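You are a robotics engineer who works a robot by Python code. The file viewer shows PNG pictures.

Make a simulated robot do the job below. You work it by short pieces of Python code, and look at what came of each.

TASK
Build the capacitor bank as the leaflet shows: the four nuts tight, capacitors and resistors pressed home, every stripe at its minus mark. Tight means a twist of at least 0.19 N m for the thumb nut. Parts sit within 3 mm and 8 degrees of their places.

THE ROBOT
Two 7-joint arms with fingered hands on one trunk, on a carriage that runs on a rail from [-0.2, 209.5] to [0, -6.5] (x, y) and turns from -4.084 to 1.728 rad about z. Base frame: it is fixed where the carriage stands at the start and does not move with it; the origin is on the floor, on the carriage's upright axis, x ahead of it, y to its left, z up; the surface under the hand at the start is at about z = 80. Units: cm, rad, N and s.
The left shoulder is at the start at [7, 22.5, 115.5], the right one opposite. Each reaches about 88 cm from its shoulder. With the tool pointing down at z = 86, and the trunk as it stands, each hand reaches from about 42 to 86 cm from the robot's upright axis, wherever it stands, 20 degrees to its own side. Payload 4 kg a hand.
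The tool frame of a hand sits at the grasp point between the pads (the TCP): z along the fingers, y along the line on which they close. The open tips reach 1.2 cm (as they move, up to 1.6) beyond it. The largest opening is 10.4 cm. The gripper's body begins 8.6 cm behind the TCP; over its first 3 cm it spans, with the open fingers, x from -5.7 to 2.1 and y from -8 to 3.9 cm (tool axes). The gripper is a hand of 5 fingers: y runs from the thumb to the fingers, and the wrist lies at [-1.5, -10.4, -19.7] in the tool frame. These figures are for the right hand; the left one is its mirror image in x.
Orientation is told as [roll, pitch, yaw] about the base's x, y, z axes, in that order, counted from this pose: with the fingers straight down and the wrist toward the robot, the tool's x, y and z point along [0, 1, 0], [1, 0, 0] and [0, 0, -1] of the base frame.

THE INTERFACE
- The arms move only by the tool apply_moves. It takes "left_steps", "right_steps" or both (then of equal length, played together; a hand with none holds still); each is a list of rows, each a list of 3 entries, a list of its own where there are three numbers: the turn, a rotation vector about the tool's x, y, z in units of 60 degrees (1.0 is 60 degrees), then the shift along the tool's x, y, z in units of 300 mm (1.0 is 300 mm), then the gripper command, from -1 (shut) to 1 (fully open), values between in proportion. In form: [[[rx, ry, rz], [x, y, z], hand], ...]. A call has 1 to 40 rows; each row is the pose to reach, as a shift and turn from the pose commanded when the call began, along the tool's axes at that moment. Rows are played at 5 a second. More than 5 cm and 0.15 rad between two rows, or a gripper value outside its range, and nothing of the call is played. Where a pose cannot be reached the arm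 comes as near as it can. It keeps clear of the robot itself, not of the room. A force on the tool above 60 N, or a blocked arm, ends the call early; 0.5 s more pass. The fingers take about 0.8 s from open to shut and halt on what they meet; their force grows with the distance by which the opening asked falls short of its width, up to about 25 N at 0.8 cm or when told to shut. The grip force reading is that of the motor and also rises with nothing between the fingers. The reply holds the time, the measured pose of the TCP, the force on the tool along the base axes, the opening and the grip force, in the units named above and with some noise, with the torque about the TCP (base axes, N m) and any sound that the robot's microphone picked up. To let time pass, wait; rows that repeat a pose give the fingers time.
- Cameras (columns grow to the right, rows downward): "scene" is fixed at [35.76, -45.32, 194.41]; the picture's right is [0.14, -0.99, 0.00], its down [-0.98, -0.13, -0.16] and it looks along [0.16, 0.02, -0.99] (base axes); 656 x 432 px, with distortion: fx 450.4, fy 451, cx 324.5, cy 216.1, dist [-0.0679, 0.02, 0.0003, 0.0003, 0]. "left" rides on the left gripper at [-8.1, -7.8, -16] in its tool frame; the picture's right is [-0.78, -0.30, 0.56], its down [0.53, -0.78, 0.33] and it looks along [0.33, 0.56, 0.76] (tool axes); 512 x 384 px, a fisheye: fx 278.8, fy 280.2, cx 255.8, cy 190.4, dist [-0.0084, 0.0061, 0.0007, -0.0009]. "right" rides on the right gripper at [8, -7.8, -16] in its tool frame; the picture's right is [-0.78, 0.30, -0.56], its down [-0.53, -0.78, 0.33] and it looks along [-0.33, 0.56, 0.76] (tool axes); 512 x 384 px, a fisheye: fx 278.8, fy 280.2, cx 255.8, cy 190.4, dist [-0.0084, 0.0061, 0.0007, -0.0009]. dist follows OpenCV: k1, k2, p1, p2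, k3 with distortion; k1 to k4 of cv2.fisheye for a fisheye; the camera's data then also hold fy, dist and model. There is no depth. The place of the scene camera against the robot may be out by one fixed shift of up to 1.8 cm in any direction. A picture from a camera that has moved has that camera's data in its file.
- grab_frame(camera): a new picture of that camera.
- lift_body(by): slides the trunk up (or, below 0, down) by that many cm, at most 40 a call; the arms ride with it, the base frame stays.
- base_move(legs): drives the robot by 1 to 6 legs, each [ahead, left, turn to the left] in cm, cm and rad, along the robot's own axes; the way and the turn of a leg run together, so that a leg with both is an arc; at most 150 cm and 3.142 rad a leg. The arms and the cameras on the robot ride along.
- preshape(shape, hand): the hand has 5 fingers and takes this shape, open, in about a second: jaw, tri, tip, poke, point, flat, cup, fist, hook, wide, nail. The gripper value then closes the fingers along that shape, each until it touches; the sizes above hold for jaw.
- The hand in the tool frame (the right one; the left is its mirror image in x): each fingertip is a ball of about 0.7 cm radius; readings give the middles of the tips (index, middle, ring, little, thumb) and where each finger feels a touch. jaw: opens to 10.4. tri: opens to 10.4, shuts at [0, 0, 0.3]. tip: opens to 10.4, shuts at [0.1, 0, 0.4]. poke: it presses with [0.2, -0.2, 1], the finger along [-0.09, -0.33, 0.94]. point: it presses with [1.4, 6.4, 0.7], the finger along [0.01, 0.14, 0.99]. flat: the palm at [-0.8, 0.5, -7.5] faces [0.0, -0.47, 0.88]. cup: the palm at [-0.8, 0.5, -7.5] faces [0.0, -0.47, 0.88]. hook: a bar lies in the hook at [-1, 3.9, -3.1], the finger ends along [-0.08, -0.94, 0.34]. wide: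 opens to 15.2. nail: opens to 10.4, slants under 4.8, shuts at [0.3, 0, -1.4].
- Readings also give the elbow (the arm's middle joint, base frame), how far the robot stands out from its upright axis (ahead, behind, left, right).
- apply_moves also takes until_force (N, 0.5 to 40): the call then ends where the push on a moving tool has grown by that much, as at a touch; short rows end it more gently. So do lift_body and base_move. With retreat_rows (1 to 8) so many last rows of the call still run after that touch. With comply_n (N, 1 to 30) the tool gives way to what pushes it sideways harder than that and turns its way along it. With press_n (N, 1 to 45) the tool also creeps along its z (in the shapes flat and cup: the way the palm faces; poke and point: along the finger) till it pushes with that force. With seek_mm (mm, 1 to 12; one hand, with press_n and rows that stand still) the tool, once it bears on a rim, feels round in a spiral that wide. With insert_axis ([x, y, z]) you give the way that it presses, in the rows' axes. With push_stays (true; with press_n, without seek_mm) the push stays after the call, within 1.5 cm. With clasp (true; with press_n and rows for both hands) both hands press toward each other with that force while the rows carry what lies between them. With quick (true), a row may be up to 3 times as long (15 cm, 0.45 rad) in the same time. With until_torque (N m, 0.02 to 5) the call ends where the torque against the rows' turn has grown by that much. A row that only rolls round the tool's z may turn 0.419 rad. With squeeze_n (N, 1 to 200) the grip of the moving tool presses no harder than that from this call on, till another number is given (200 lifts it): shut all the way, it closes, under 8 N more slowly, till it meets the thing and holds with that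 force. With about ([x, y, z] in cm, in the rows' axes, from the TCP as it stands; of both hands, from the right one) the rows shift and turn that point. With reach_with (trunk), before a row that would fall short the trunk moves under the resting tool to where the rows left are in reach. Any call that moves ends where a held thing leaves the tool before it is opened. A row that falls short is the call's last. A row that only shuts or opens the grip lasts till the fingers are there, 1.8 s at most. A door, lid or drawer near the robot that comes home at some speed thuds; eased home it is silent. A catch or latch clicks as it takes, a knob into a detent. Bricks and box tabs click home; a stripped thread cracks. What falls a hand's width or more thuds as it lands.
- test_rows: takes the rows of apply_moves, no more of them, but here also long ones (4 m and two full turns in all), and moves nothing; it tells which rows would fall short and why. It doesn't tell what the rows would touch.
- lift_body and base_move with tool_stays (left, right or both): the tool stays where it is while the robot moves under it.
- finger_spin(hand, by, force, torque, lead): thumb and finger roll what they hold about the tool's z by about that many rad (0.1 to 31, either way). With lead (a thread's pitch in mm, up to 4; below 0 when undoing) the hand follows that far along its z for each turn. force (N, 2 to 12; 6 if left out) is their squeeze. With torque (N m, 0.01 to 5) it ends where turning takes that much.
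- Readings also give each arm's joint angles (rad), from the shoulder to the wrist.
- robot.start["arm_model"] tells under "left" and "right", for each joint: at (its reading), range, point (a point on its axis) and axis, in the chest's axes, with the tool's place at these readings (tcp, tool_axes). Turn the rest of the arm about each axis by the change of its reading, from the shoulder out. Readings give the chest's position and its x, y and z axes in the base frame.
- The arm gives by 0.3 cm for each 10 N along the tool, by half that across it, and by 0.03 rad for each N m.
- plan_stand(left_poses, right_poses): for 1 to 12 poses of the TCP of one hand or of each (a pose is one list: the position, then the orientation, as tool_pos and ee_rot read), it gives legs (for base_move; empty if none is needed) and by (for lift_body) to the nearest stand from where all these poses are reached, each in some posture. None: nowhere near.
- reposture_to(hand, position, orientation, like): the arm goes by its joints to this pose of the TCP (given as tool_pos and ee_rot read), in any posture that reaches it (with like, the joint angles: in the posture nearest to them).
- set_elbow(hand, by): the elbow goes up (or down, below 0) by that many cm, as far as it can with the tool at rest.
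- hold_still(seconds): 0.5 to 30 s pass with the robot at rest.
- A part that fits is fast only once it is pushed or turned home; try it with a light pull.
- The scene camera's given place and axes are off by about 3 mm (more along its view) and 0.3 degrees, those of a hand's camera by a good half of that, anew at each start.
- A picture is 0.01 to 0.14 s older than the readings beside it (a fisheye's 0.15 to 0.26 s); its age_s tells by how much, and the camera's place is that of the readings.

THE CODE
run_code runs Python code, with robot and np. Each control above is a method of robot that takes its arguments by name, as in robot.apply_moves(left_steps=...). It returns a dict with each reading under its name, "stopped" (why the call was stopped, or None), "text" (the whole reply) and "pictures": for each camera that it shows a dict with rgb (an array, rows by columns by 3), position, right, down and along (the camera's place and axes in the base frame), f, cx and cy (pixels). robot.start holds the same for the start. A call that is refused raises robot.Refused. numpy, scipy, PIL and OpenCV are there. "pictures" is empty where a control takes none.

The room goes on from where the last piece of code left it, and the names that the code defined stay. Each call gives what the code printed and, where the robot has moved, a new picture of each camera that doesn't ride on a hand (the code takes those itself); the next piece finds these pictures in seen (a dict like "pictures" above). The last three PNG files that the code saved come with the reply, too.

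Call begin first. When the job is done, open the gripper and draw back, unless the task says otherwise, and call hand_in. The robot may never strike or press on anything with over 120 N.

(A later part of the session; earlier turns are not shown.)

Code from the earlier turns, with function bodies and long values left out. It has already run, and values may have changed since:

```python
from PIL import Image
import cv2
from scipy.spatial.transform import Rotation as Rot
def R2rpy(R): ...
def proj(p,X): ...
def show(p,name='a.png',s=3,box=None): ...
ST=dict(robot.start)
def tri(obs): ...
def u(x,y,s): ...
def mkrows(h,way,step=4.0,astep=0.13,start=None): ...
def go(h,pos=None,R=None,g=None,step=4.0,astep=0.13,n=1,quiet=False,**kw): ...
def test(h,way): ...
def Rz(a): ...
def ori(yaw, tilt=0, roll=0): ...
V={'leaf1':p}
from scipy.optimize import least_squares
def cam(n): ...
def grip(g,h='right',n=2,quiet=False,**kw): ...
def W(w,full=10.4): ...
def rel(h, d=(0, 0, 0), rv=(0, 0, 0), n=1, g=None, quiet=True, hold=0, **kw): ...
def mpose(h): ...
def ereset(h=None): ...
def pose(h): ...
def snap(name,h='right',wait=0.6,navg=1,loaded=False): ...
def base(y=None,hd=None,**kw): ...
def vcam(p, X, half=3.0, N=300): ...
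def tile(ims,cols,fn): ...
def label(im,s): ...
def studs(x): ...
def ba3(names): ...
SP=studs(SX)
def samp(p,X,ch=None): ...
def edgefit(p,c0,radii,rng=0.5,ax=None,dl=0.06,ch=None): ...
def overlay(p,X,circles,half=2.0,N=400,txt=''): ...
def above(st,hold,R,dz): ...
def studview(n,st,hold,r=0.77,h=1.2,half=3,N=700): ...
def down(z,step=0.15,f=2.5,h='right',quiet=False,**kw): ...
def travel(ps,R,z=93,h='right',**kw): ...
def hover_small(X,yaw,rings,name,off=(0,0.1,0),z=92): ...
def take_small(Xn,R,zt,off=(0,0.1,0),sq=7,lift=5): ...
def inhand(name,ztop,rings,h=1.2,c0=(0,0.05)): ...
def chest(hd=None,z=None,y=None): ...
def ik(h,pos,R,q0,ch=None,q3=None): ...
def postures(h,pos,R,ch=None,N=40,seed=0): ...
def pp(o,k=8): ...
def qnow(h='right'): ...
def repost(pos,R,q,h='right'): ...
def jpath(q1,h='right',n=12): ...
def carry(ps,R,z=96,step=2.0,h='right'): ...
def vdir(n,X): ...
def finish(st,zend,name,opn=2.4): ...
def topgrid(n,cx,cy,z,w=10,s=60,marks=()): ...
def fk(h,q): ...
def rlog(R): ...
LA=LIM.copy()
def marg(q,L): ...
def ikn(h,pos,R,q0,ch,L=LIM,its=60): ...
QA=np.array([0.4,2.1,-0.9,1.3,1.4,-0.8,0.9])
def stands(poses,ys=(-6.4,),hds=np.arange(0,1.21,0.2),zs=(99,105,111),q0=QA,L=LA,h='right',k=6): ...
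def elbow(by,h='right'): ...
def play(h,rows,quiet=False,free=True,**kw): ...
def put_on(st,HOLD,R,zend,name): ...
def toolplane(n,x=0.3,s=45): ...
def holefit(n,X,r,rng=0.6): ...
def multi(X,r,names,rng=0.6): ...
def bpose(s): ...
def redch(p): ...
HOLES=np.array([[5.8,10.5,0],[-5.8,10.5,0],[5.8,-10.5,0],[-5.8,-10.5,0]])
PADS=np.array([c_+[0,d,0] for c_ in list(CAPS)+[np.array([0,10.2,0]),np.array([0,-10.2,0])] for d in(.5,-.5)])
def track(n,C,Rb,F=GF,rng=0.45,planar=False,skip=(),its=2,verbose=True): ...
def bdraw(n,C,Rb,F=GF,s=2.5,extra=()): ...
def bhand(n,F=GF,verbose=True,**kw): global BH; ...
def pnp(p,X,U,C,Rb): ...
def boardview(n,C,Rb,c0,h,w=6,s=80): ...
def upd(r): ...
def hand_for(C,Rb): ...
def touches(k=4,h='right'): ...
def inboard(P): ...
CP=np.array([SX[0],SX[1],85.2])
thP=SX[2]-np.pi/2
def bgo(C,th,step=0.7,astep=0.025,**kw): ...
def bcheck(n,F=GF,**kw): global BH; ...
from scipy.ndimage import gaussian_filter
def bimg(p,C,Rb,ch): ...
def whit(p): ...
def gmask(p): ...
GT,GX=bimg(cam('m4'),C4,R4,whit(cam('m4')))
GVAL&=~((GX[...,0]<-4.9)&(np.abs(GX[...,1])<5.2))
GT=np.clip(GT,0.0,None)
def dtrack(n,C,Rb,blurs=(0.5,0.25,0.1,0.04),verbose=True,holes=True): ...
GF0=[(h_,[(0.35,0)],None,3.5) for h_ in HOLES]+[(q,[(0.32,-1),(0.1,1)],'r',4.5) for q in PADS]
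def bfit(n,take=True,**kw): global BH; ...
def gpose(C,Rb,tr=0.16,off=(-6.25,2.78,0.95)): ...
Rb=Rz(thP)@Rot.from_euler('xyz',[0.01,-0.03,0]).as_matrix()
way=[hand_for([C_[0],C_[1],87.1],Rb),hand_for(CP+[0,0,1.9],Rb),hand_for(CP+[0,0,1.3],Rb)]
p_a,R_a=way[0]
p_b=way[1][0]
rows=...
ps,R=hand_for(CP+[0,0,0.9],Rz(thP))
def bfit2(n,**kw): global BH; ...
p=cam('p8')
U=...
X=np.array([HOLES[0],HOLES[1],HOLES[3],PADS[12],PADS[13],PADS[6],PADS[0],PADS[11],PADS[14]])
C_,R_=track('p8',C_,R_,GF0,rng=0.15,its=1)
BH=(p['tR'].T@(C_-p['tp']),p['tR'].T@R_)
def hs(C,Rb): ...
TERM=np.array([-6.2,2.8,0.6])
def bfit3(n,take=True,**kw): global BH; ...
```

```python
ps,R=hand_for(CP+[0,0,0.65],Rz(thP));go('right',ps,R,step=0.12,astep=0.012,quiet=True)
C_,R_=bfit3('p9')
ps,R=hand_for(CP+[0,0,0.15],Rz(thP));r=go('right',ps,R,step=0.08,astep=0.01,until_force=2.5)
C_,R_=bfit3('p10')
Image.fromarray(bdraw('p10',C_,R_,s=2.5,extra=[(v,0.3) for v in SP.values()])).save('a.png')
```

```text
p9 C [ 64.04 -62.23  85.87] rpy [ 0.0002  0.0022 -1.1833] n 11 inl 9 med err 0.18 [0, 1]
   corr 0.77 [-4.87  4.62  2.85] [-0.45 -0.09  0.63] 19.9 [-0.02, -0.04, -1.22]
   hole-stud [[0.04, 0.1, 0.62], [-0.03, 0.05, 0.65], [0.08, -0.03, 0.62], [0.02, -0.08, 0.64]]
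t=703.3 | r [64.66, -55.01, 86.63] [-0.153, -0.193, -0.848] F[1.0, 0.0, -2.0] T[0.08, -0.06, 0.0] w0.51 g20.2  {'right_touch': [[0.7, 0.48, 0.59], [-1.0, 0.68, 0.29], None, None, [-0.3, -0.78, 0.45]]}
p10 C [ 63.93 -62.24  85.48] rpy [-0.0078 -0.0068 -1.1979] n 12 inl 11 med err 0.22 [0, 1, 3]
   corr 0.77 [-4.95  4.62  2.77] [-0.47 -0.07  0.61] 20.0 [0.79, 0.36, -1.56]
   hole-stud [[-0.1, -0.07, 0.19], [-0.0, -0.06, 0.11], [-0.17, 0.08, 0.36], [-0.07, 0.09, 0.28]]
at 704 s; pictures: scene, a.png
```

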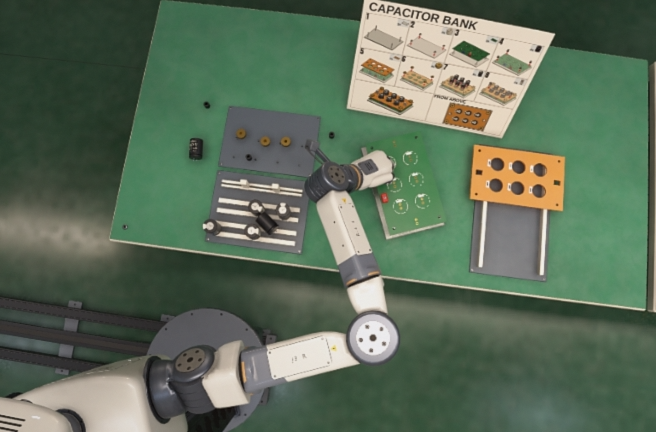

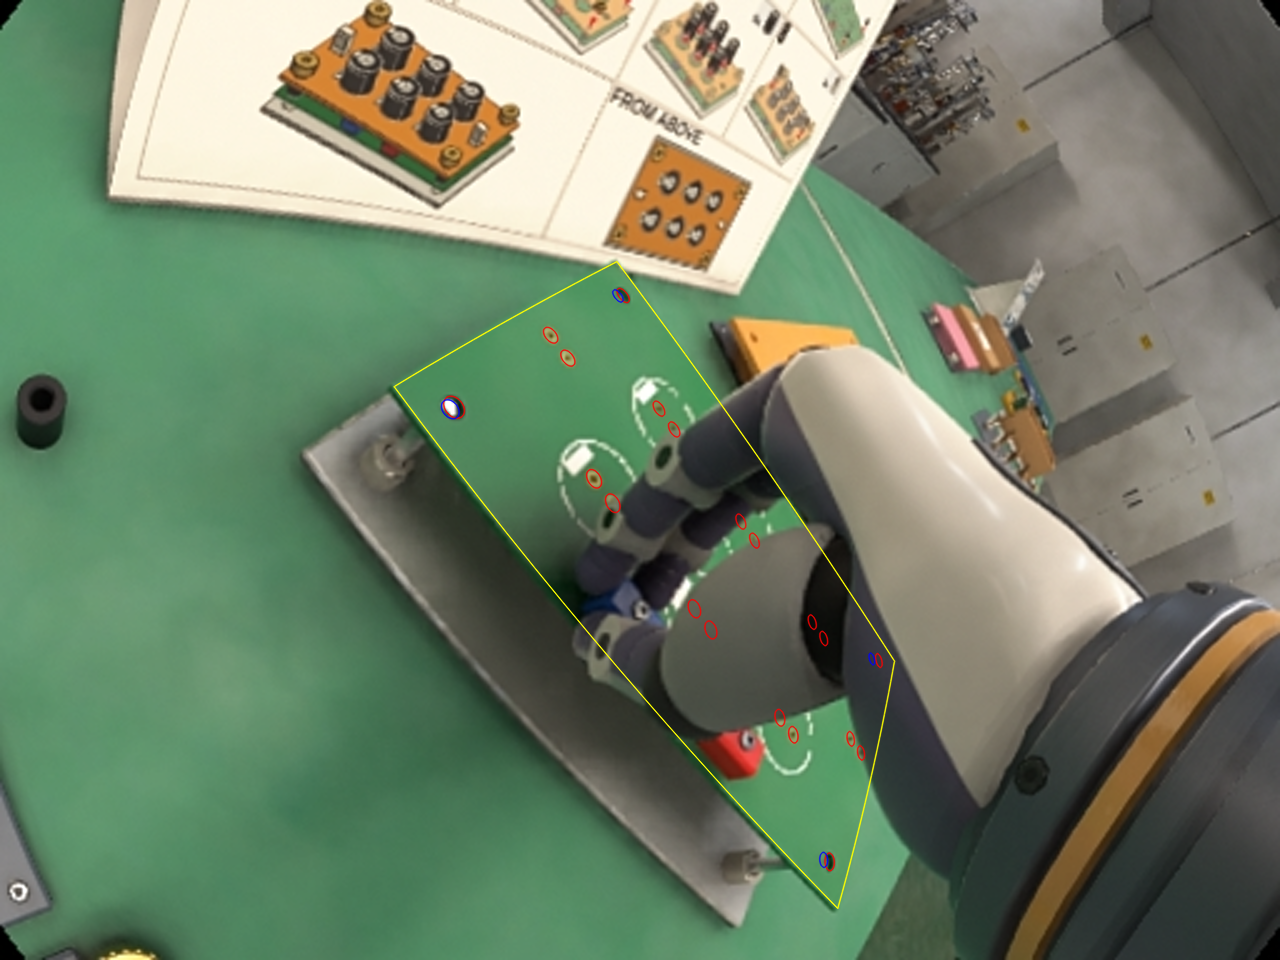

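```python
r=rel('right',(0,0,-0.6),n=10,until_force=3,quiet=False)
C_,R_=bfit3('p11')
tile([vcam(cam('p11'),SP[k],2.5,400)[0] for k in ['TL','TR','BL']],3,'a.png')
```

```text
t=706.0 | r [64.62, -54.88, 85.81] [-0.153, -0.193, -0.848] F[0.2, -1.6, -1.4] T[0.11, -0.09, 0.03] w0.49 g20.0  {'right_touch': [[0.5, 0.48, 0.64], [-0.9, 0.71, 0.29], None, None, [-0.28, -0.76, 0.43]]}
p11 C [ 63.97 -62.22  84.75] rpy [ 0.0042 -0.0059 -1.1897] n 12 inl 9 med err 0.2 [1]
   corr 0.76 [-4.92  4.63  2.85] [-0.5  -0.08  0.65] 20.3 [0.36, 0.18, -1.47]
   hole-stud [[-0.05, 0.05, -0.41], [-0.04, 0.02, -0.48], [-0.06, 0.04, -0.5], [-0.05, 0.01, -0.57]]
at 707 s; pictures: scene, a.png
```

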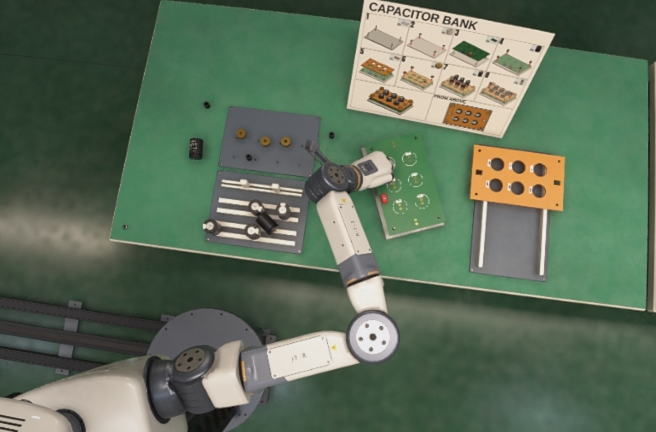

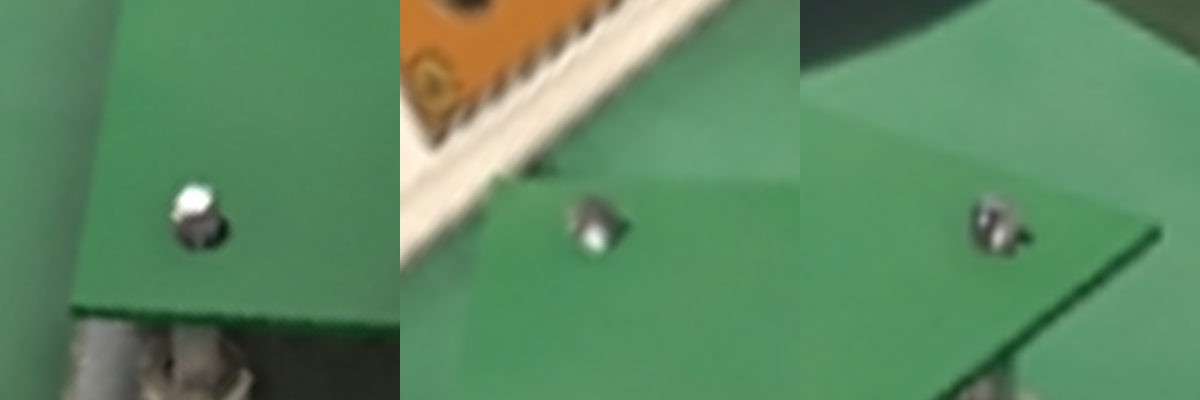

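```python
r=rel('right',(0,0,-2.2),n=12,until_force=4,quiet=False)
if not r['stopped']: r=rel('right',(0,0,-0.9),n=12,until_force=3,quiet=False)
grip(W(2.8),n=3,quiet=True)
go('right',pose('right')[0]+[0,0,6],None,step=0.6,quiet=True)
go('right',[58,-68,92],ori(-0.7),step=1,astep=0.05,quiet=True);print(qnow(),ST['right_elbow'])
snap('p12',navg=2);CB,RB=track('p12',[CP[0],CP[1],82.05],Rz(thP),GF0,skip=(0,1,2,3));hs(CB,RB)
Image.fromarray(bdraw('p12',CB,RB,s=2.5,extra=[(v,0.3) for v in SP.values()])).save('a.png')
```

```text
t=709.3 | r [64.75, -55.01, 83.78] [-0.152, -0.192, -0.848] F[2.1, 1.2, -1.2] T[0.15, -0.09, 0.04] w0.47 g20.2  {'right_touch': [[0.67, 0.59, 0.73], [-0.9, 0.85, 0.37], None, None, [-0.24, -0.54, 0.39]]}
t=711.6 STOP: stopped in row 9 (right hand): the force on the tool changed by as much as was asked; the commanded pose now lies on the row's line, as far along as the tool got | r [64.68, -55.1, 83.4] [-0.155, -0.19, -0.852] F[0.7, 0.1, -0.7] T[0.1, 0.02, 0.01] w0.52 g20.0  {'right_touch': [[0.6, 0.61, 0.56], [-0.92, 0.75, 0.44], None, None, [-0.32, -0.74, 0.55]]}
[ 0.871  2.051 -1.094  1.487  1.457 -0.927  0.757] [17.75, -56.95, 115.09]
p12 C [ 64.   -62.28  82.15] rpy [-0.0021 -0.0025 -1.1889] n 16 inl 15 med err 0.09 []
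   hole-stud [[-0.01, -0.01, -3.1], [-0.01, -0.04, -3.13], [-0.01, -0.03, -3.05], [-0.01, -0.06, -3.08]]
at 719 s; pictures: scene, a.png
```

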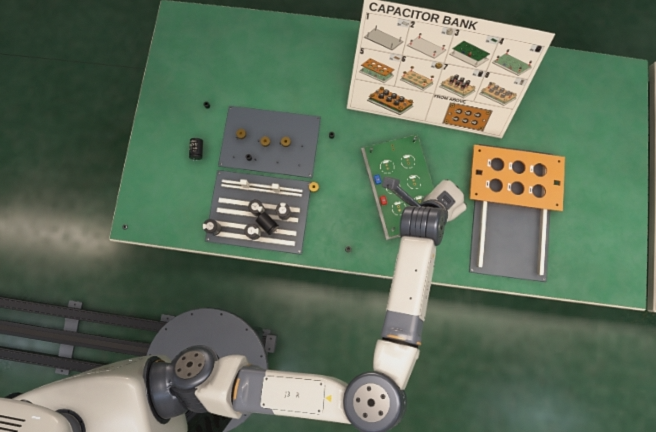

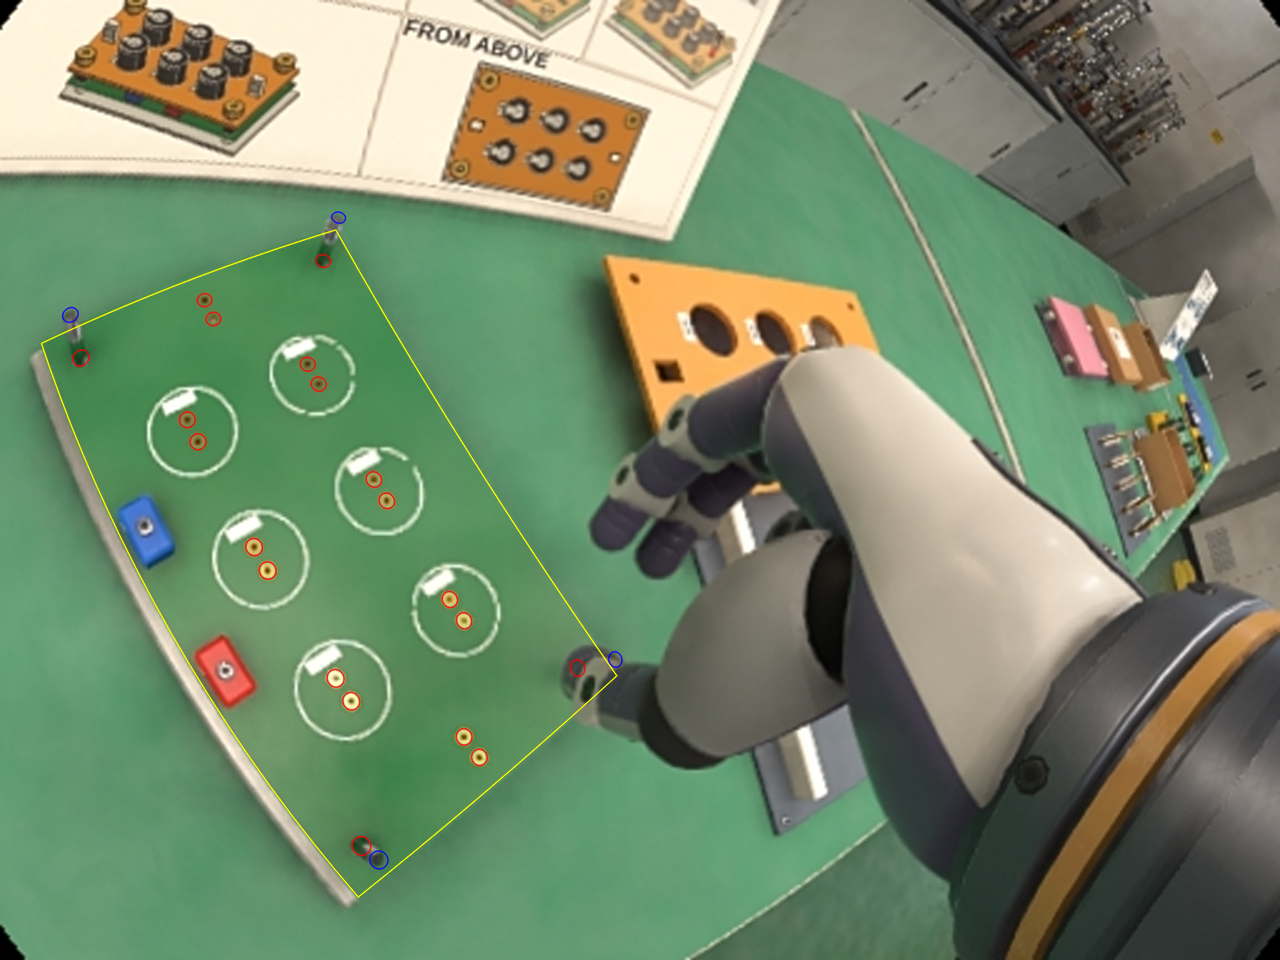

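```python
KR=[(0.35,1),(0.68,0)]
K={'k1':([78.9,-8.1,81.6],['e4','e5','j1']),'k2':([75,-42.2,81.6],['e1','p10','g2']),'k3':([66.07,-21.7,82.0],['e4','e5','h1']),'k4':([45.8,-50.3,81.6],['e6','j1','t1'])}
ims=[];KP={}
for k,(X,ns) in K.items():
    obs=[]
    for n in ns:
        Y,s=edgefit(cam(n),X,[(0.33,1)],0.6);obs.append((cam(n),proj(cam(n),Y)))
        ims.append(overlay(cam(n),Y,[(Y,0.33),(Y,0.68),(Y-[0,0,1.5],0.68,(0,0,255))],2,300,k+n))
    KP[k],e=tri(obs);print(k,KP[k].round(2),e)
tile(ims,6,'a.png')
```

```text
k1 [78.97 -8.03 81.72] [0.05, 0.12, 0.1]
k2 [ 75.14 -42.31  81.29] [0.06, 0.11, 0.05]
k3 [ 66.04 -21.65  82.05] [0.11, 0.07, 0.04]
k4 [ 45.89 -50.25  81.77] [0.07, 0.0, 0.07]
at 719 s; pictures: a.png
```

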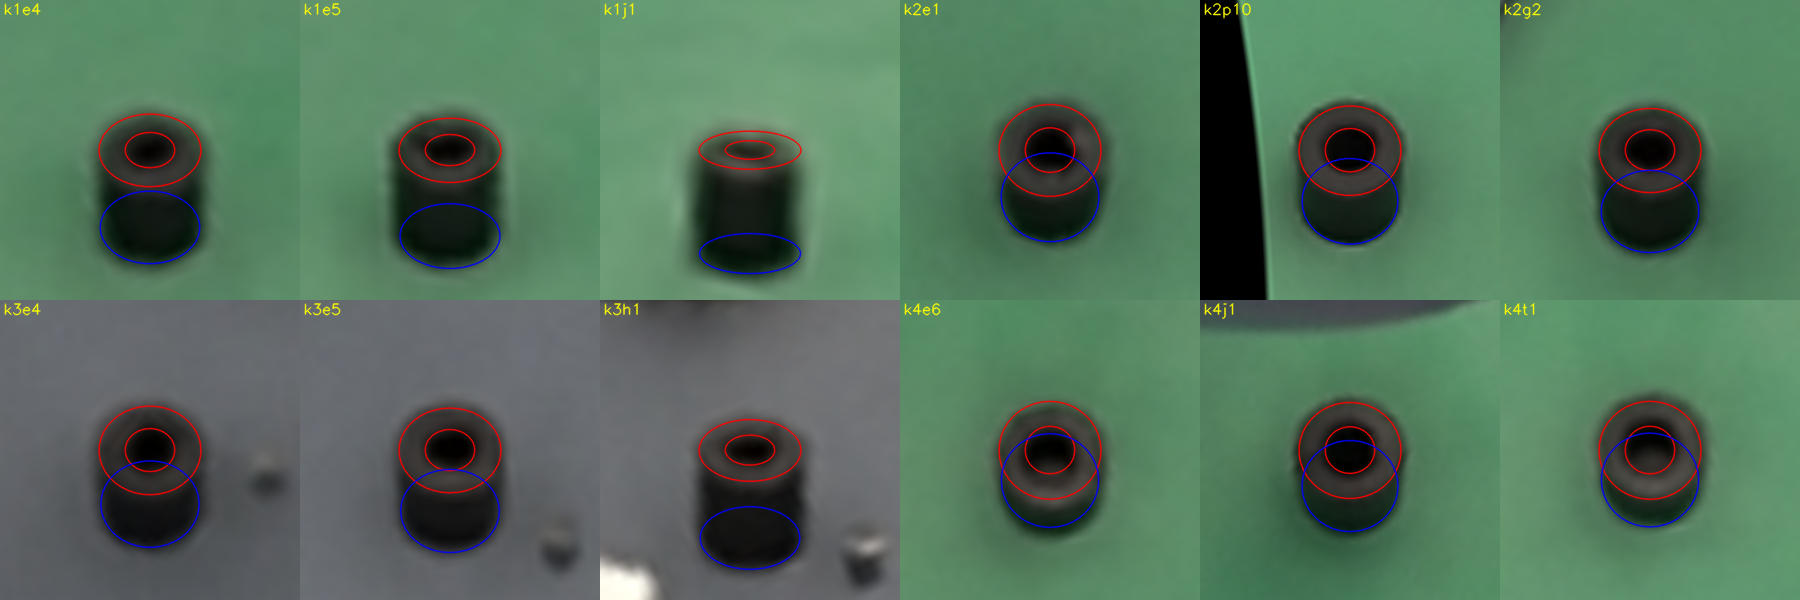

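```python
def jgo(pos,R,h='right',verbose=True):
    pos=np.array(pos,float);q,e,el=ikn(h,pos,R,qnow(h) if qnow(h)[1]>1.65 and qnow(h)[5]<-0.2 else QA,chest(),LA)
    if e>1e-3 or marg(q,LA).min()<0.03: raise RuntimeError('no good posture %s %s'%(q.round(2),e))
    jp=jpath(q,h,16);zmin=min(pos[2],pose(h)[0][2])
    leaf=((jp[:,1]<-38)&(jp[:,0]>max(79,pos[0]+1))).any()
    if jp[:,2].min()<max(zmin-3,91) or jp[:,5].min()<100 or leaf: raise RuntimeError('joint path unsafe\n%s'%jp.round(0))
    r=upd(robot.reposture_to(hand=h,position=pos.tolist(),orientation=[float(v) for v in R2rpy(R)],like=[float(v) for v in q]))
    upd(robot.hold_still(seconds=0.5));ereset(h)
    if verbose or r['stopped']: print('jgo',r['stopped'],ST[h+'_tool_pos'],qnow(h),ST[h+'_elbow'])
def vgo(pos,R=None,step=0.7,**kw):
    t=test('right',[(pos,R if R is not None else pose('right')[1])])['text']
    if not t.startswith('every'): raise RuntimeError(t)
    r=go('right',pos,R,step=step,astep=0.05,quiet=True,**kw)
    if r['stopped']: raise RuntimeError(r['stopped'])
for k,yw in(('k4',-0.7),('k2',-0.4),('k3',-0.3),('k1',0.0)):
    X=KP[k];print(k);stands([([X[0],X[1],95],ori(yw)),([X[0],X[1],81.5],ori(yw))],ys=(-6.4,10,25,40),hds=(0.4,0.6),zs=(105,),k=4)
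for k,yw in(('BL',-0.8),('BR',-0.8),('TL',-0.6),('TR',-0.7)):
    X=SP[k];print(k);stands([([X[0],X[1],95],ori(yw)),([X[0],X[1],83.5],ori(yw))],ys=(-6.4,),hds=(0.4,0.6),zs=(105,),k=2)
```

```text
k4
m0.37 y25.0 hd0.40 z105 [[1.19, 2.19, -1.28, 1.19, 1.68, -1.0, 0.16, 11.0, -26.0, 112.0], [1.34, 2.15, -1.69, 1.23, 1.66, -0.69, 0.23, 11.0, -27.0, 109.0]]
m0.24 y10.0 hd0.40 z105 [[1.41, 2.32, -1.25, 1.82, 1.34, -1.22, 0.67, 6.0, -40.0, 109.0], [1.16, 2.3, -1.61, 1.86, 1.18, -0.7, 0.96, 8.0, -40.0, 113.0]]
m0.19 y-6.4 hd0.40 z105 [[1.28, 2.29, -1.09, 2.28, 1.29, -1.38, 1.19, 7.0, -57.0, 112.0], [1.06, 2.24, -1.47, 2.32, 0.87, -1.0, 1.56, 10.0, -57.0, 115.0]]
m0.18 y25.0 hd0.60 z105 [[1.43, 2.37, -1.32, 1.07, 1.58, -1.11, 0.01, 14.0, -23.0, 109.0], [1.59, 2.38, -1.69, 1.11, 1.59, -0.82, 0.04, 13.0, -23.0, 104.0]]
k2
m0.46 y-6.4 hd0.40 z105 [[-0.4, 2.1, 0.12, 1.41, 1.6, -0.92, 0.95, 34.0, -48.0, 120.0], [-0.68, 2.1, 0.06, 1.45, 1.42, -0.63, 1.23, 38.0, -46.0, 117.0]]
m0.44 y-6.4 hd0.60 z105 [[0.21, 2.08, -0.53, 1.5, 1.59, -0.89, 0.92, 34.0, -47.0, 121.0], [-0.13, 2.04, -0.6, 1.54, 1.41, -0.54, 1.25, 39.0, -44.0, 119.0]]
m0.36 y10.0 hd0.40 z105 [[-0.36, 2.01, -0.06, 1.01, 1.94, -0.83, 0.36, 34.0, -34.0, 118.0], [-0.66, 1.96, -0.07, 1.06, 1.99, -0.51, 0.45, 36.0, -33.0, 114.0]]
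m0.28 y10.0 hd0.60 z105 [[0.36, 1.99, -0.77, 1.06, 1.92, -0.83, 0.31, 34.0, -32.0, 117.0], [0.22, 1.88, -0.95, 1.11, 1.97, -0.5, 0.38, 36.0, -32.0, 114.0]]
k3
m0.47 y10.0 hd0.40 z105 [[0.03, 2.1, -0.18, 1.84, 1.47, -0.95, 1.11, 28.0, -35.0, 122.0], [-0.29, 2.07, -0.23, 1.87, 1.1, -0.69, 1.5, 33.0, -33.0, 120.0]]
m0.44 y-6.4 hd0.60 z105 [[0.03, 2.12, -0.1, 2.02, 1.38, -1.15, 1.49, 36.0, -44.0, 123.0], [-0.32, 2.08, -0.14, 2.06, 1.02, -0.95, 1.84, 41.0, -42.0, 120.0]]
m0.44 y10.0 hd0.60 z105 [[0.7, 2.12, -0.79, 1.91, 1.41, -1.03, 1.03, 27.0, -35.0, 119.0], [0.44, 2.05, -0.97, 1.95, 1.06, -0.7, 1.42, 32.0, -33.0, 118.0]]
m0.44 y25.0 hd0.40 z105 [[0.32, 2.07, -0.58, 1.57, 1.7, -0.81, 0.6, 24.0, -22.0, 120.0], [-0.03, 2.04, -0.66, 1.61, 1.51, -0.4, 0.9, 29.0, -21.0, 119.0]]
k1
m0.48 y10.0 hd0.60 z105 [[-0.31, 2.09, 0.07, 1.49, 1.65, -0.84, 0.78, 41.0, -25.0, 121.0], [-0.6, 2.09, 0.01, 1.53, 1.42, -0.54, 1.08, 44.0, -23.0, 118.0]]
m0.37 y25.0 hd0.60 z105 [[0.03, 2.02, -0.36, 1.31, 1.92, -0.77, 0.29, 37.0, -14.0, 119.0], [-0.27, 1.97, -0.42, 1.35, 1.92, -0.41, 0.39, 41.0, -13.0, 117.0]]
m0.30 y25.0 hd0.40 z105 [[-0.6, 2.11, 0.3, 1.21, 1.92, -0.79, 0.32, 37.0, -15.0, 119.0], [-0.85, 2.12, 0.2, 1.25, 1.93, -0.45, 0.42, 40.0, -14.0, 115.0]]
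m0.20 y-6.4 hd0.60 z105 [[-0.75, 2.28, 0.56, 1.44, 1.54, -0.98, 1.09, 47.0, -32.0, 121.0], [-0.96, 2.32, 0.43, 1.48, 1.35, -0.71, 1.38, 49.0, -29.0, 117.0]]
BL
m0.36 y-6.4 hd0.40 z105 [[1.05, 2.21, -1.08, 1.87, 1.32, -1.18, 1.06, 12.0, -57.0, 115.0], [0.96, 2.15, -1.36, 1.91, 1.1, -0.89, 1.32, 14.0, -57.0, 115.0]]
m0.15 y-6.4 hd0.60 z105 [[1.5, 2.4, -1.27, 1.85, 1.21, -1.37, 0.86, 13.0, -54.0, 107.0], [1.19, 2.42, -1.6, 1.89, 1.13, -0.86, 1.17, 14.0, -54.0, 114.0]]
BR
m0.44 y-6.4 hd0.40 z105 [[0.74, 2.12, -1.03, 1.39, 1.58, -0.93, 0.73, 17.0, -56.0, 118.0], [0.65, 2.04, -1.25, 1.44, 1.5, -0.63, 0.93, 20.0, -56.0, 116.0]]
m0.28 y-6.4 hd0.60 z105 [[1.16, 2.29, -1.3, 1.35, 1.49, -1.03, 0.6, 18.0, -54.0, 114.0], [1.16, 2.24, -1.63, 1.4, 1.45, -0.72, 0.76, 19.0, -54.0, 113.0]]
TL
m0.45 y-6.4 hd0.40 z105 [[-0.14, 2.08, -0.21, 1.38, 1.62, -0.91, 0.96, 31.0, -50.0, 121.0], [-0.38, 2.05, -0.27, 1.42, 1.5, -0.64, 1.19, 34.0, -50.0, 118.0]]
m0.44 y-6.4 hd0.60 z105 [[0.49, 2.09, -0.82, 1.43, 1.57, -0.93, 0.9, 30.0, -49.0, 119.0], [0.26, 2.04, -0.95, 1.48, 1.48, -0.61, 1.14, 34.0, -48.0, 119.0]]
TR
m0.32 y-6.4 hd0.40 z105 [[-0.6, 2.03, 0.08, 0.78, 1.91, -0.91, 0.57, 36.0, -48.0, 116.0], [-0.83, 2.0, 0.03, 0.85, 1.98, -0.65, 0.67, 38.0, -48.0, 113.0]]
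m0.28 y-6.4 hd0.60 z105 [[0.08, 1.96, -0.64, 0.85, 1.92, -0.88, 0.52, 37.0, -47.0, 117.0], [-0.09, 1.88, -0.74, 0.91, 2.0, -0.61, 0.61, 39.0, -47.0, 114.0]]
at 719 s; pictures: none, as the robot has not moved
```

```python
SH={'TR':0,'TL':1,'BR':2,'BL':3}
def pick_black(k,yaw,zs=80.05):
    X=KP[k].copy();X[2]=zs+1.55;R=ori(yaw);off=R@np.array([0,0.05,0])
    grip(W(2.5),quiet=True)
    jgo([X[0],X[1],94],R);vgo([X[0]-off[0],X[1]-off[1],X[2]+3.2],R)
    snap('q1',navg=2);Xn,s=edgefit(cam('q1'),X,KR,0.5);print(k,Xn.round(2),round(s,1))
    im=overlay(cam('q1'),Xn,[(Xn,0.33),(Xn,0.68)],3,400)
    if s<5 or np.linalg.norm(Xn-X)>0.45: tile([im],1,'a.png');raise RuntimeError('not found')
    T0=Xn-off;vgo([T0[0],T0[1],X[2]+1.4],R,0.6);vgo([T0[0],T0[1],zs+1.45],R,0.25,until_force=2.5)
    grip(-1,n=3,squeeze_n=5.5)
    if ST['right_finger_force']<2 or ST['right_gripper_width']<0.15: raise RuntimeError('no grip')
    vgo([T0[0],T0[1],zs+6],R,0.7);vgo([T0[0],T0[1],94],R,1.2)
    return im
def hover_black(st,yaw):
    R=ori(yaw);H0=np.array([0,0.03,1.4])
    jgo([SP[st][0],SP[st][1],93],R);vgo(above(SP[st],H0,R,2.3),R)
    HOLD,im=inhand('q2',-0.1,KR,1.55)
    S_=SP[st].copy()
    try:
        C,Rb=track('q2',CB,RB,GF0,rng=0.3,planar=True,skip=(0,1,2,3));S2=C+Rb@HOLES[SH[st]];print('stud by board',(S2-S_).round(2))
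    except Exception as e: print('no board fit')
    return HOLD,R,studview('q2',SP[st],HOLD,0.68,1.55,N=600)
go('right',[56,-62,96],ori(-0.7),step=1.2,quiet=True);base(hd=0.48,tool_stays='right')
im0=pick_black('k4',-0.7);HOLD,R,im=hover_black('BL',-0.8);tile([im],1,'a.png')
```

```text
t=722.8 | l [23.51, 46.14, 108.07] [-0.001, 0.003, 0.772] F[-0.3, -0.6, -0.1] T[0.02, -0.01, -0.03] w10.38 g0.0 | r [56.0, -62.01, 96.16] [0.005, -0.005, -0.696] F[0.4, 1.0, 0.7] T[-0.05, -0.01, 0.02] w2.89 g0.0  
[0.04, -6.6, 0.478] [0.01, -6.56, 105.43]
jgo None [45.92, -50.21, 93.97] [ 1.457  2.388 -1.232  2.299  1.23  -1.419  1.126] [7.31, -55.81, 108.92]
k4 [ 45.96 -50.4   81.6 ] 9.0
w 0.48 f 6.1 [[0.88, 0.56, 0.45], [-0.9, 1.23, 0.5], [-2.54, -0.62, -6.01], [-3.6, -0.74, -6.61], [0.06, -1.22, 0.31]] [-0.4, 1.2, 0.3] {'right_touch': [[0.43, 0.26, 0.43], [-0.71, 0.7, 0.45], None, None, [-0.05, -0.59, 0.31]]}
jgo None [52.21, -60.77, 92.9] [ 1.264  2.279 -1.265  1.892  1.243 -1.196  1.025] [11.75, -56.21, 112.25]
in hand [-0.1   0.16 -0.1 ] 7.6 [[0.47, 0.39, 0.4], [-0.66, 0.68, 0.39], None, None, [-0.11, -0.58, 0.26]]
q2 C [ 64.08 -62.3   82.15] rpy [-0.0021 -0.0025 -1.1887] n 14 inl 14 med err 0.17 []
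stud by board [ 0.07 -0.08 -3.08]
at 742 s; pictures: scene, a.png
```

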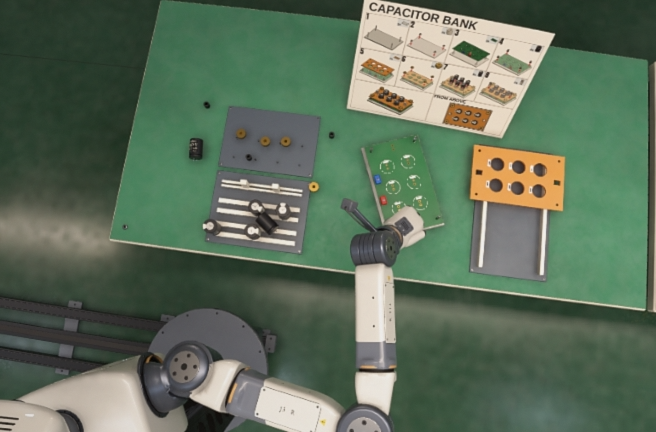

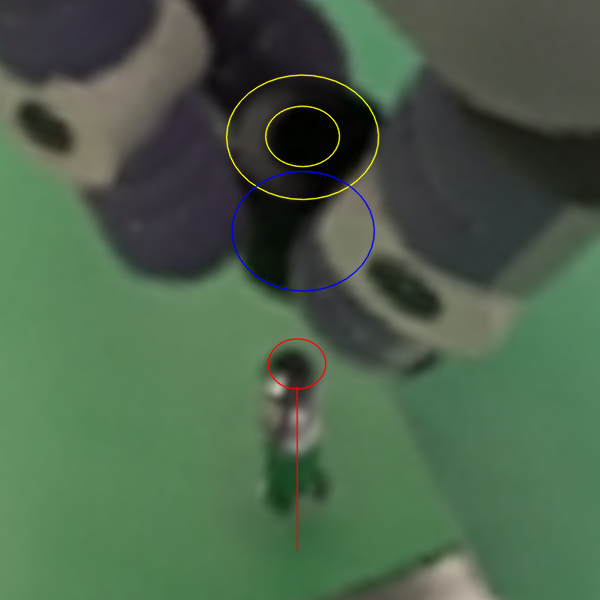

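```python
def tcirc(k=3,r=0.7):
    T=touches(k)[[0,1,4],:2];T=T[~np.isnan(T[:,0])]
    s=least_squares(lambda c:np.linalg.norm(T-c,axis=1)-r,np.zeros(2));return s.x
HOLD=np.array([-0.14,0.08,1.45])
im=put_on(SP['BL']+[0.06,-0.04,0],HOLD,R,83.6,'q3');tile([im],1,'a.png')
```

```text
t=751.5 STOP: stopped in row 10 (right hand): the force on the tool changed by as much as was asked; the commanded pose now lies on the row's line, as far along as the tool got | r [52.23, -60.54, 83.69] [-0.002, 0.004, -0.799] F[0.8, 0.0, 1.7] T[-0.02, -0.02, -0.02] w0.42 g5.5  {'right_touch': [[0.33, 0.23, 0.44], [-0.74, 0.67, 0.38], None, None, [-0.19, -0.65, 0.23]]}
release at [52.23, -60.54, 83.69]
at 756 s; pictures: scene, a.png
```

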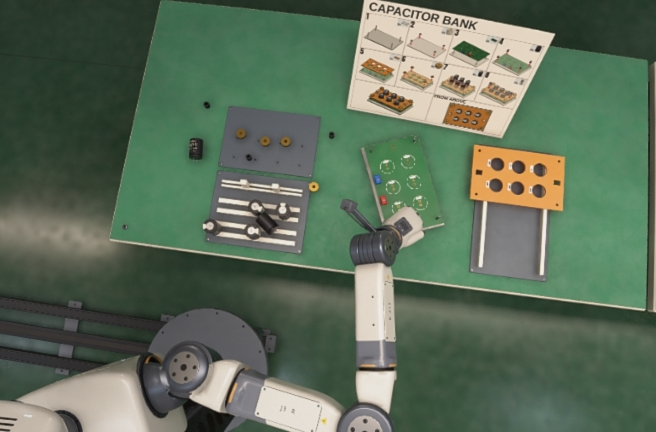

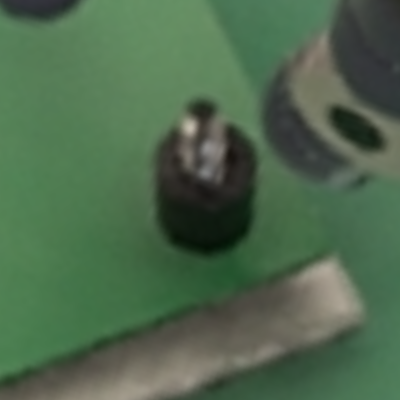

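```python
def hover_black(st,yaw):
    R=ori(yaw);H0=np.array([0,0.03,1.45])
    jgo([SP[st][0],SP[st][1],93],R);vgo(above(SP[st],H0,R,2.3),R)
    Hv,im=inhand('q2',-0.1,KR,1.55);tc=tcirc();print('touch centre',tc.round(2))
    HOLD=np.r_[0.4*Hv[:2]+0.6*tc,1.45];S_=SP[st].copy()
    try:
        C,Rb=track('q2',CB,RB,GF0,rng=0.3,planar=True,skip=(0,1,2,3));S2=C+Rb@HOLES[SH[st]];d=(S2-S_)*[1,1,0];print('stud by board',d.round(2))
        if np.linalg.norm(d)<0.2: S_=S_+0.7*d
    except Exception as e: print('no board fit')
    return HOLD,R,S_,studview('q2',S_,HOLD,0.68,1.55,N=600)
vgo(pose('right')[0]*[1,1,0]+[0,0,94],step=1.2)
im0=pick_black('k2',-0.4);HOLD,R,S_,im=hover_black('TR',-0.7);tile([im],1,'a.png')
```

```text
Traceback (most recent call last):
  File "code114", line 13, in <module>
    im0=pick_black('k2',-0.4);HOLD,R,S_,im=hover_black('TR',-0.7);tile([im],1,'a.png')
  File "code112", line 6, in pick_black
    jgo([X[0],X[1],94],R);vgo([X[0]-off[0],X[1]-off[1],X[2]+3.2],R)
    ~~~^^^^^^^^^^^^^^^^^^
  File "code111", line 4, in jgo
    if e>1e-3 or marg(q,LA).min()<0.03: raise RuntimeError('no good posture %s %s'%(q.round(2),e))
                                        ^^^^^^^^^^^^^^^^^^^^^^^^^^^^^^^^^^^^^^^^^^^^^^^^^^^^^^^^^^
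RuntimeError: no good posture [ 1.57  1.5  -1.32  1.47  1.07 -1.37  0.84] 6.126557847650371e-16
at 758 s; pictures: scene
```

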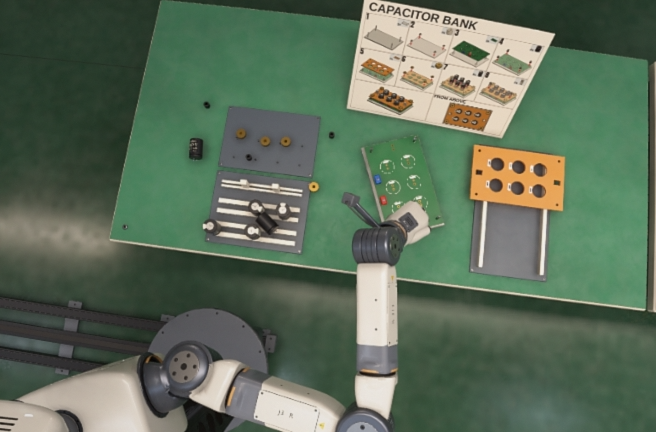

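```python
def bestq(pos,R,h='right',ch=None):
    o=[]
    for q0 in (qnow(h),QA,np.array([-0.3,2.1,0,1.4,1.6,-0.9,0.9])):
        q,e,el=ikn(h,pos,R,q0,ch or chest(),LA);o.append((marg(q,LA).min()-100*e-(1 if q[5]>-0.1 else 0),q,e))
    o.sort(key=lambda x:-x[0]);return o[0][1],o[0][2]
def jgo(pos,R,h='right',verbose=True):
    pos=np.array(pos,float);q,e=bestq(pos,R,h)
    if e>1e-3 or marg(q,LA).min()<0.03: raise RuntimeError('no good posture %s %s'%(q.round(2),e))
    jp=jpath(q,h,16);zmin=min(pos[2],pose(h)[0][2])
    leaf=((jp[:,1]<-38)&(jp[:,0]>max(79,pos[0]+1))).any()
    if jp[:,2].min()<max(zmin-3,90.5) or jp[:,5].min()<100 or leaf: raise RuntimeError('joint path unsafe\n%s'%jp.round(0))
    r=upd(robot.reposture_to(hand=h,position=pos.tolist(),orientation=[float(v) for v in R2rpy(R)],like=[float(v) for v in q]))
    upd(robot.hold_still(seconds=0.5));ereset(h)
    if verbose or r['stopped']: print('jgo',r['stopped'],ST[h+'_tool_pos'],qnow(h),ST[h+'_elbow'])
im0=pick_black('k2',-0.4);HOLD,R,S_,im=hover_black('TR',-0.7);tile([im],1,'a.png')
```

```text
jgo None [75.18, -42.41, 94.07] [-0.18   2.033 -0.113  1.47   1.531 -0.901  0.977] [34.69, -48.44, 120.1]
k2 [ 75.08 -42.23  81.6 ] 8.2
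w 0.56 f 5.1 [[0.89, 0.62, 0.37], [-0.91, 1.22, 0.34], [-2.59, -0.74, -6.31], [-3.65, -0.68, -6.81], [0.18, -1.09, 0.23]] [0.1, -0.7, 0.5] {'right_touch': [[0.55, 0.36, 0.47], [-0.64, 0.78, 0.37], None, None, [0.14, -0.55, 0.3]]}
jgo None [75.88, -63.79, 92.91] [-0.367  1.963 -0.211  0.859  1.894 -0.834  0.6  ] [36.78, -48.26, 116.93]
in hand [-0.08  0.17 -0.1 ] 7.0 [[0.49, 0.44, 0.46], [-0.57, 0.82, 0.35], None, None, [0.08, -0.5, 0.34]]
touch centre [-0.13  0.22]
q2 C [ 63.97 -62.45  82.15] rpy [-0.0021 -0.0025 -1.1889] n 8 inl 8 med err 0.14 []
stud by board [-0.05 -0.18 -0.  ]
at 780 s; pictures: scene, a.png
```

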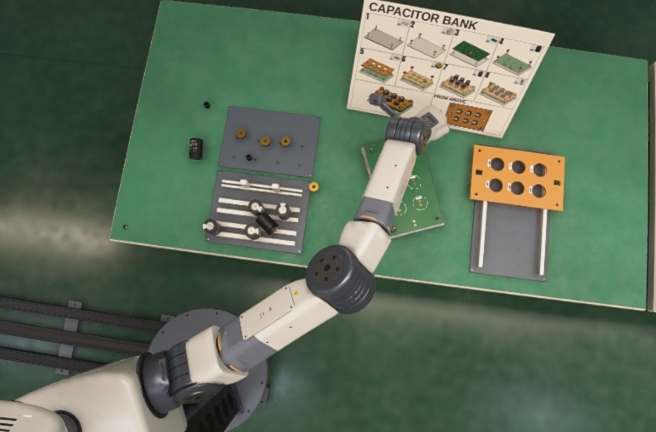

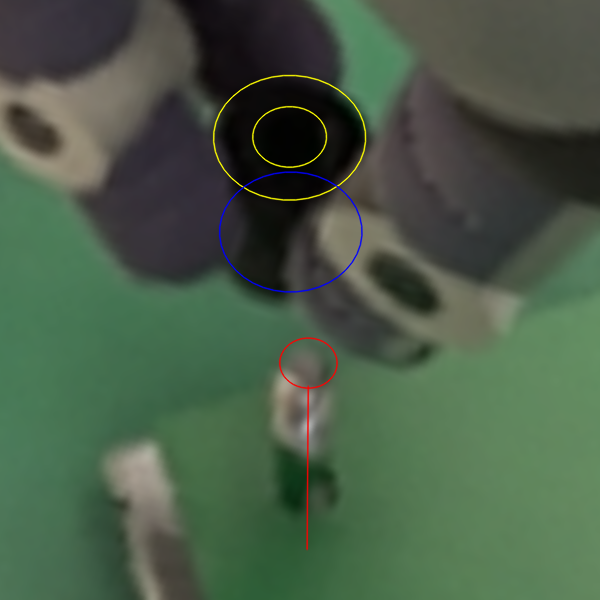

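```python
import inspect
print(pose('right'),HOLD,S_)
```

```text
(array([ 75.98506733, -63.74409499,  89.07976723]), array([[ 0.64516757,  0.76403441, -0.00319831],
       [ 0.76404026, -0.64515498,  0.00418808],
       [ 0.00113644, -0.00514565, -0.99998612]])) [-0.10915541  0.20312261  1.45      ] [ 75.88730546 -63.86763458  85.24002056]
at 780 s; pictures: none, as the robot has not moved
```

```python
im=put_on(S_,HOLD,R,83.6,'q3')
vgo(pose('right')[0]*[1,1,0]+[0,0,94],step=1.2)
tile([im],1,'a.png')
```

```text
t=788.8 STOP: stopped in row 9 (right hand): the force on the tool changed by as much as was asked; the commanded pose now lies on the row's line, as far along as the tool got | r [75.84, -63.48, 83.71] [0.003, -0.007, -0.697] F[0.9, -0.2, 0.3] T[-0.02, -0.03, -0.01] w0.54 g4.7  {'right_touch': [[0.51, 0.57, 0.45], [-0.66, 0.79, 0.36], None, None, [0.02, -0.53, 0.22]]}
release at [75.84, -63.48, 83.71]
at 794 s; pictures: scene, a.png
```

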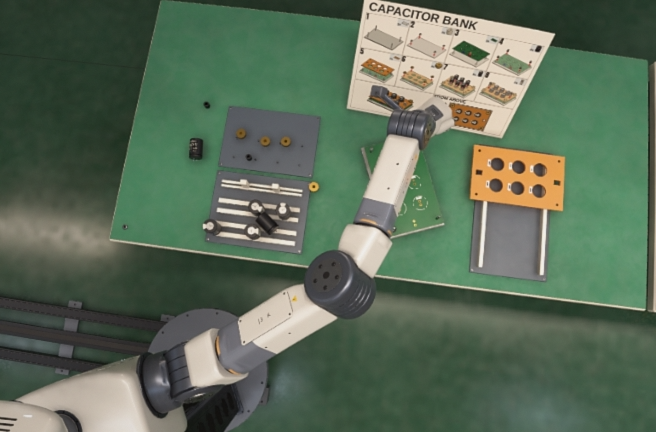

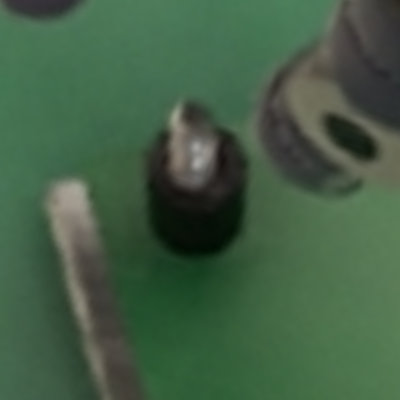

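```python
im1=pick_black('k3',-0.3,zs=80.45)
HOLD,R,S_,im=hover_black('BR',-0.8)
print(HOLD,S_);tile([im1,im],2,'a.png')
```

```text
jgo None [66.02, -21.68, 93.99] [-0.358  2.147  0.272  1.963  1.351 -1.147  1.534] [37.18, -44.2, 122.75]
k3 [ 66.19 -21.7   82.  ] 7.2
w 0.42 f 4.1 [[0.88, 0.93, 0.38], [-0.85, 0.9, 0.52], [-2.53, -0.71, -6.02], [-3.55, -0.63, -6.6], [-0.01, -1.26, 0.37]] [0.2, 0.1, 0.6] {'right_touch': [[0.48, 0.46, 0.42], [-0.65, 0.53, 0.52], None, None, [0.06, -0.7, 0.28]]}
jgo None [56.38, -71.57, 92.9] [ 0.99   2.155 -1.248  1.408  1.496 -0.929  0.719] [17.86, -56.06, 115.95]
in hand [ 0.14 -0.06 -0.1 ] 7.1 [[0.46, 0.39, 0.41], [-0.67, 0.43, 0.42], None, None, [0.0, -0.76, 0.35]]
touch centre [-0.09 -0.08]
q2 C [ 63.96 -62.29  82.15] rpy [-0.0021 -0.0026 -1.1892] n 16 inl 16 med err 0.12 []
stud by board [-0.06 -0.04 -0.  ]
[ 0.00188874 -0.07229356  1.45      ] [ 56.39155587 -71.5725018   85.24002056]
Traceback (most recent call last):
  File "code118", line 3, in <module>
    print(HOLD,S_);tile([im1,im],2,'a.png')
                   ~~~~^^^^^^^^^^^^^^^^^^^^
  File "code24", line 24, in tile
    for i,m in enumerate(ims): M[i//cols*h:i//cols*h+h,i%cols*w:i%cols*w+w]=m
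                               ~^^^^^^^^^^^^^^^^^^^^^^^^^^^^^^^^^^^^^^^^^^^
ValueError: could not broadcast input array from shape (600,600,3) into shape (400,400,3)
at 817 s; pictures: scene
```

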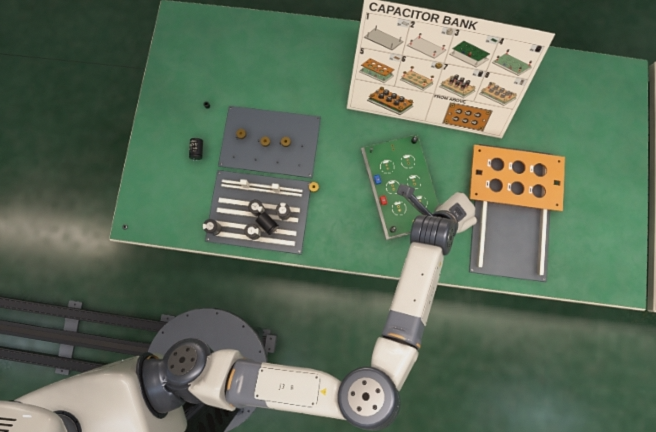

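```python
tile([im],1,'a.png')
```

```text
at 817 s; pictures: a.png
```

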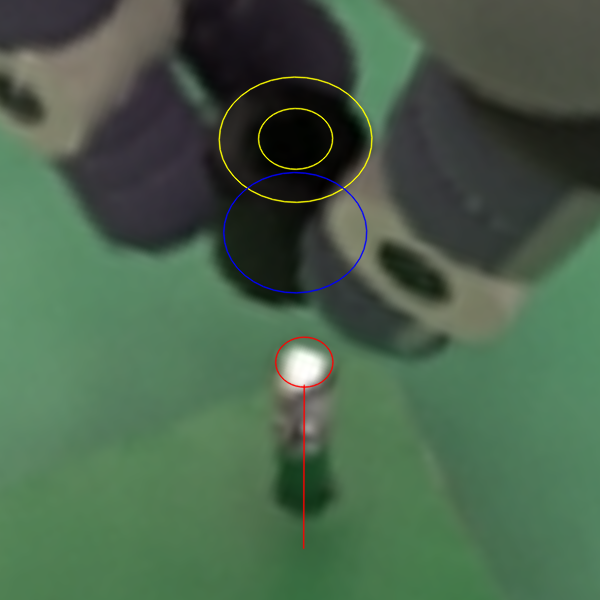

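```python
p=cam('q2');left=-np.cross([0,0,-1],p['along']) if False else None
im=put_on(S_,HOLD,R,83.6,'q3')
tile([im],1,'a.png');print(pose('right')[0])
```

```text
t=825.8 STOP: stopped in row 9 (right hand): the force on the tool changed by as much as was asked; the commanded pose now lies on the row's line, as far along as the tool got | r [56.41, -71.48, 83.73] [0.003, -0.002, -0.798] F[0.2, -1.1, 1.6] T[-0.03, 0.0, 0.01] w0.45 g5.8  {'right_touch': [[0.46, 0.36, 0.4], [-0.53, 0.4, 0.5], None, None, [-0.03, -0.83, 0.3]]}
release at [56.41, -71.48, 83.73]
[ 56.42516542 -71.50866364  88.30016342]
at 830 s; pictures: scene, a.png
```

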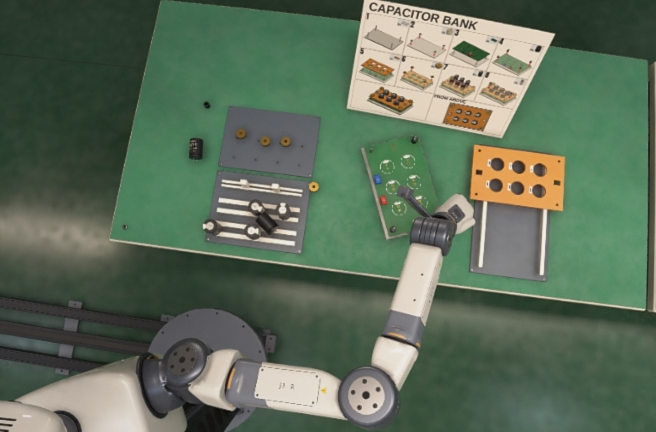

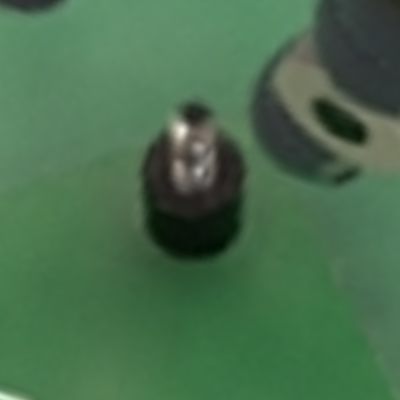

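```python
vgo(pose('right')[0]*[1,1,0]+[0,0,94],step=1.2)
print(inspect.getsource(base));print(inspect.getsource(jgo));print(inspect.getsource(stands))
jgo([68,-35,96],ori(-0.3))
```

```text
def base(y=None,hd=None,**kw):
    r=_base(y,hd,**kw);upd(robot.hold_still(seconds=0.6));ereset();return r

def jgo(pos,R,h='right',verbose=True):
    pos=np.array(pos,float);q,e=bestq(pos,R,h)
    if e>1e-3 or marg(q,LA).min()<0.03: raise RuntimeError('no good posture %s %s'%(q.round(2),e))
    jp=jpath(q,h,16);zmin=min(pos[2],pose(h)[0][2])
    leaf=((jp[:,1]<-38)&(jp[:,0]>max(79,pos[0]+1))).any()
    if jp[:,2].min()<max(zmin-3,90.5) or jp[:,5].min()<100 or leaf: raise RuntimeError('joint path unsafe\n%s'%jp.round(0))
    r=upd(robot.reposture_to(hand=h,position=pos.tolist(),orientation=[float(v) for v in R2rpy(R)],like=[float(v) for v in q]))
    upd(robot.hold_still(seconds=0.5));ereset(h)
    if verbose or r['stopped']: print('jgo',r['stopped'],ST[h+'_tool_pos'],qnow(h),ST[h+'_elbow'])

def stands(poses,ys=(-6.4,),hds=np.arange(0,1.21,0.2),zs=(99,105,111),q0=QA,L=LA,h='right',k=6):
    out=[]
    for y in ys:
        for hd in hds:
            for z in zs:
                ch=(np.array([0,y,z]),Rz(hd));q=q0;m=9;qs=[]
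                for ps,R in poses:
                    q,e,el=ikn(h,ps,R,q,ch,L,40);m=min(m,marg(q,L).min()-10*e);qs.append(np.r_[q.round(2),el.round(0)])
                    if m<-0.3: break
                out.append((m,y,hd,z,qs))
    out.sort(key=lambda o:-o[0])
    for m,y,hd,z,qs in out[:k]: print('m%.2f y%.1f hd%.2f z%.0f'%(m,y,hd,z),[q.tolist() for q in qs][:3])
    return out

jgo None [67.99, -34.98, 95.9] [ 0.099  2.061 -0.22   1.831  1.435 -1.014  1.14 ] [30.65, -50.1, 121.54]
at 834 s; pictures: scene
```

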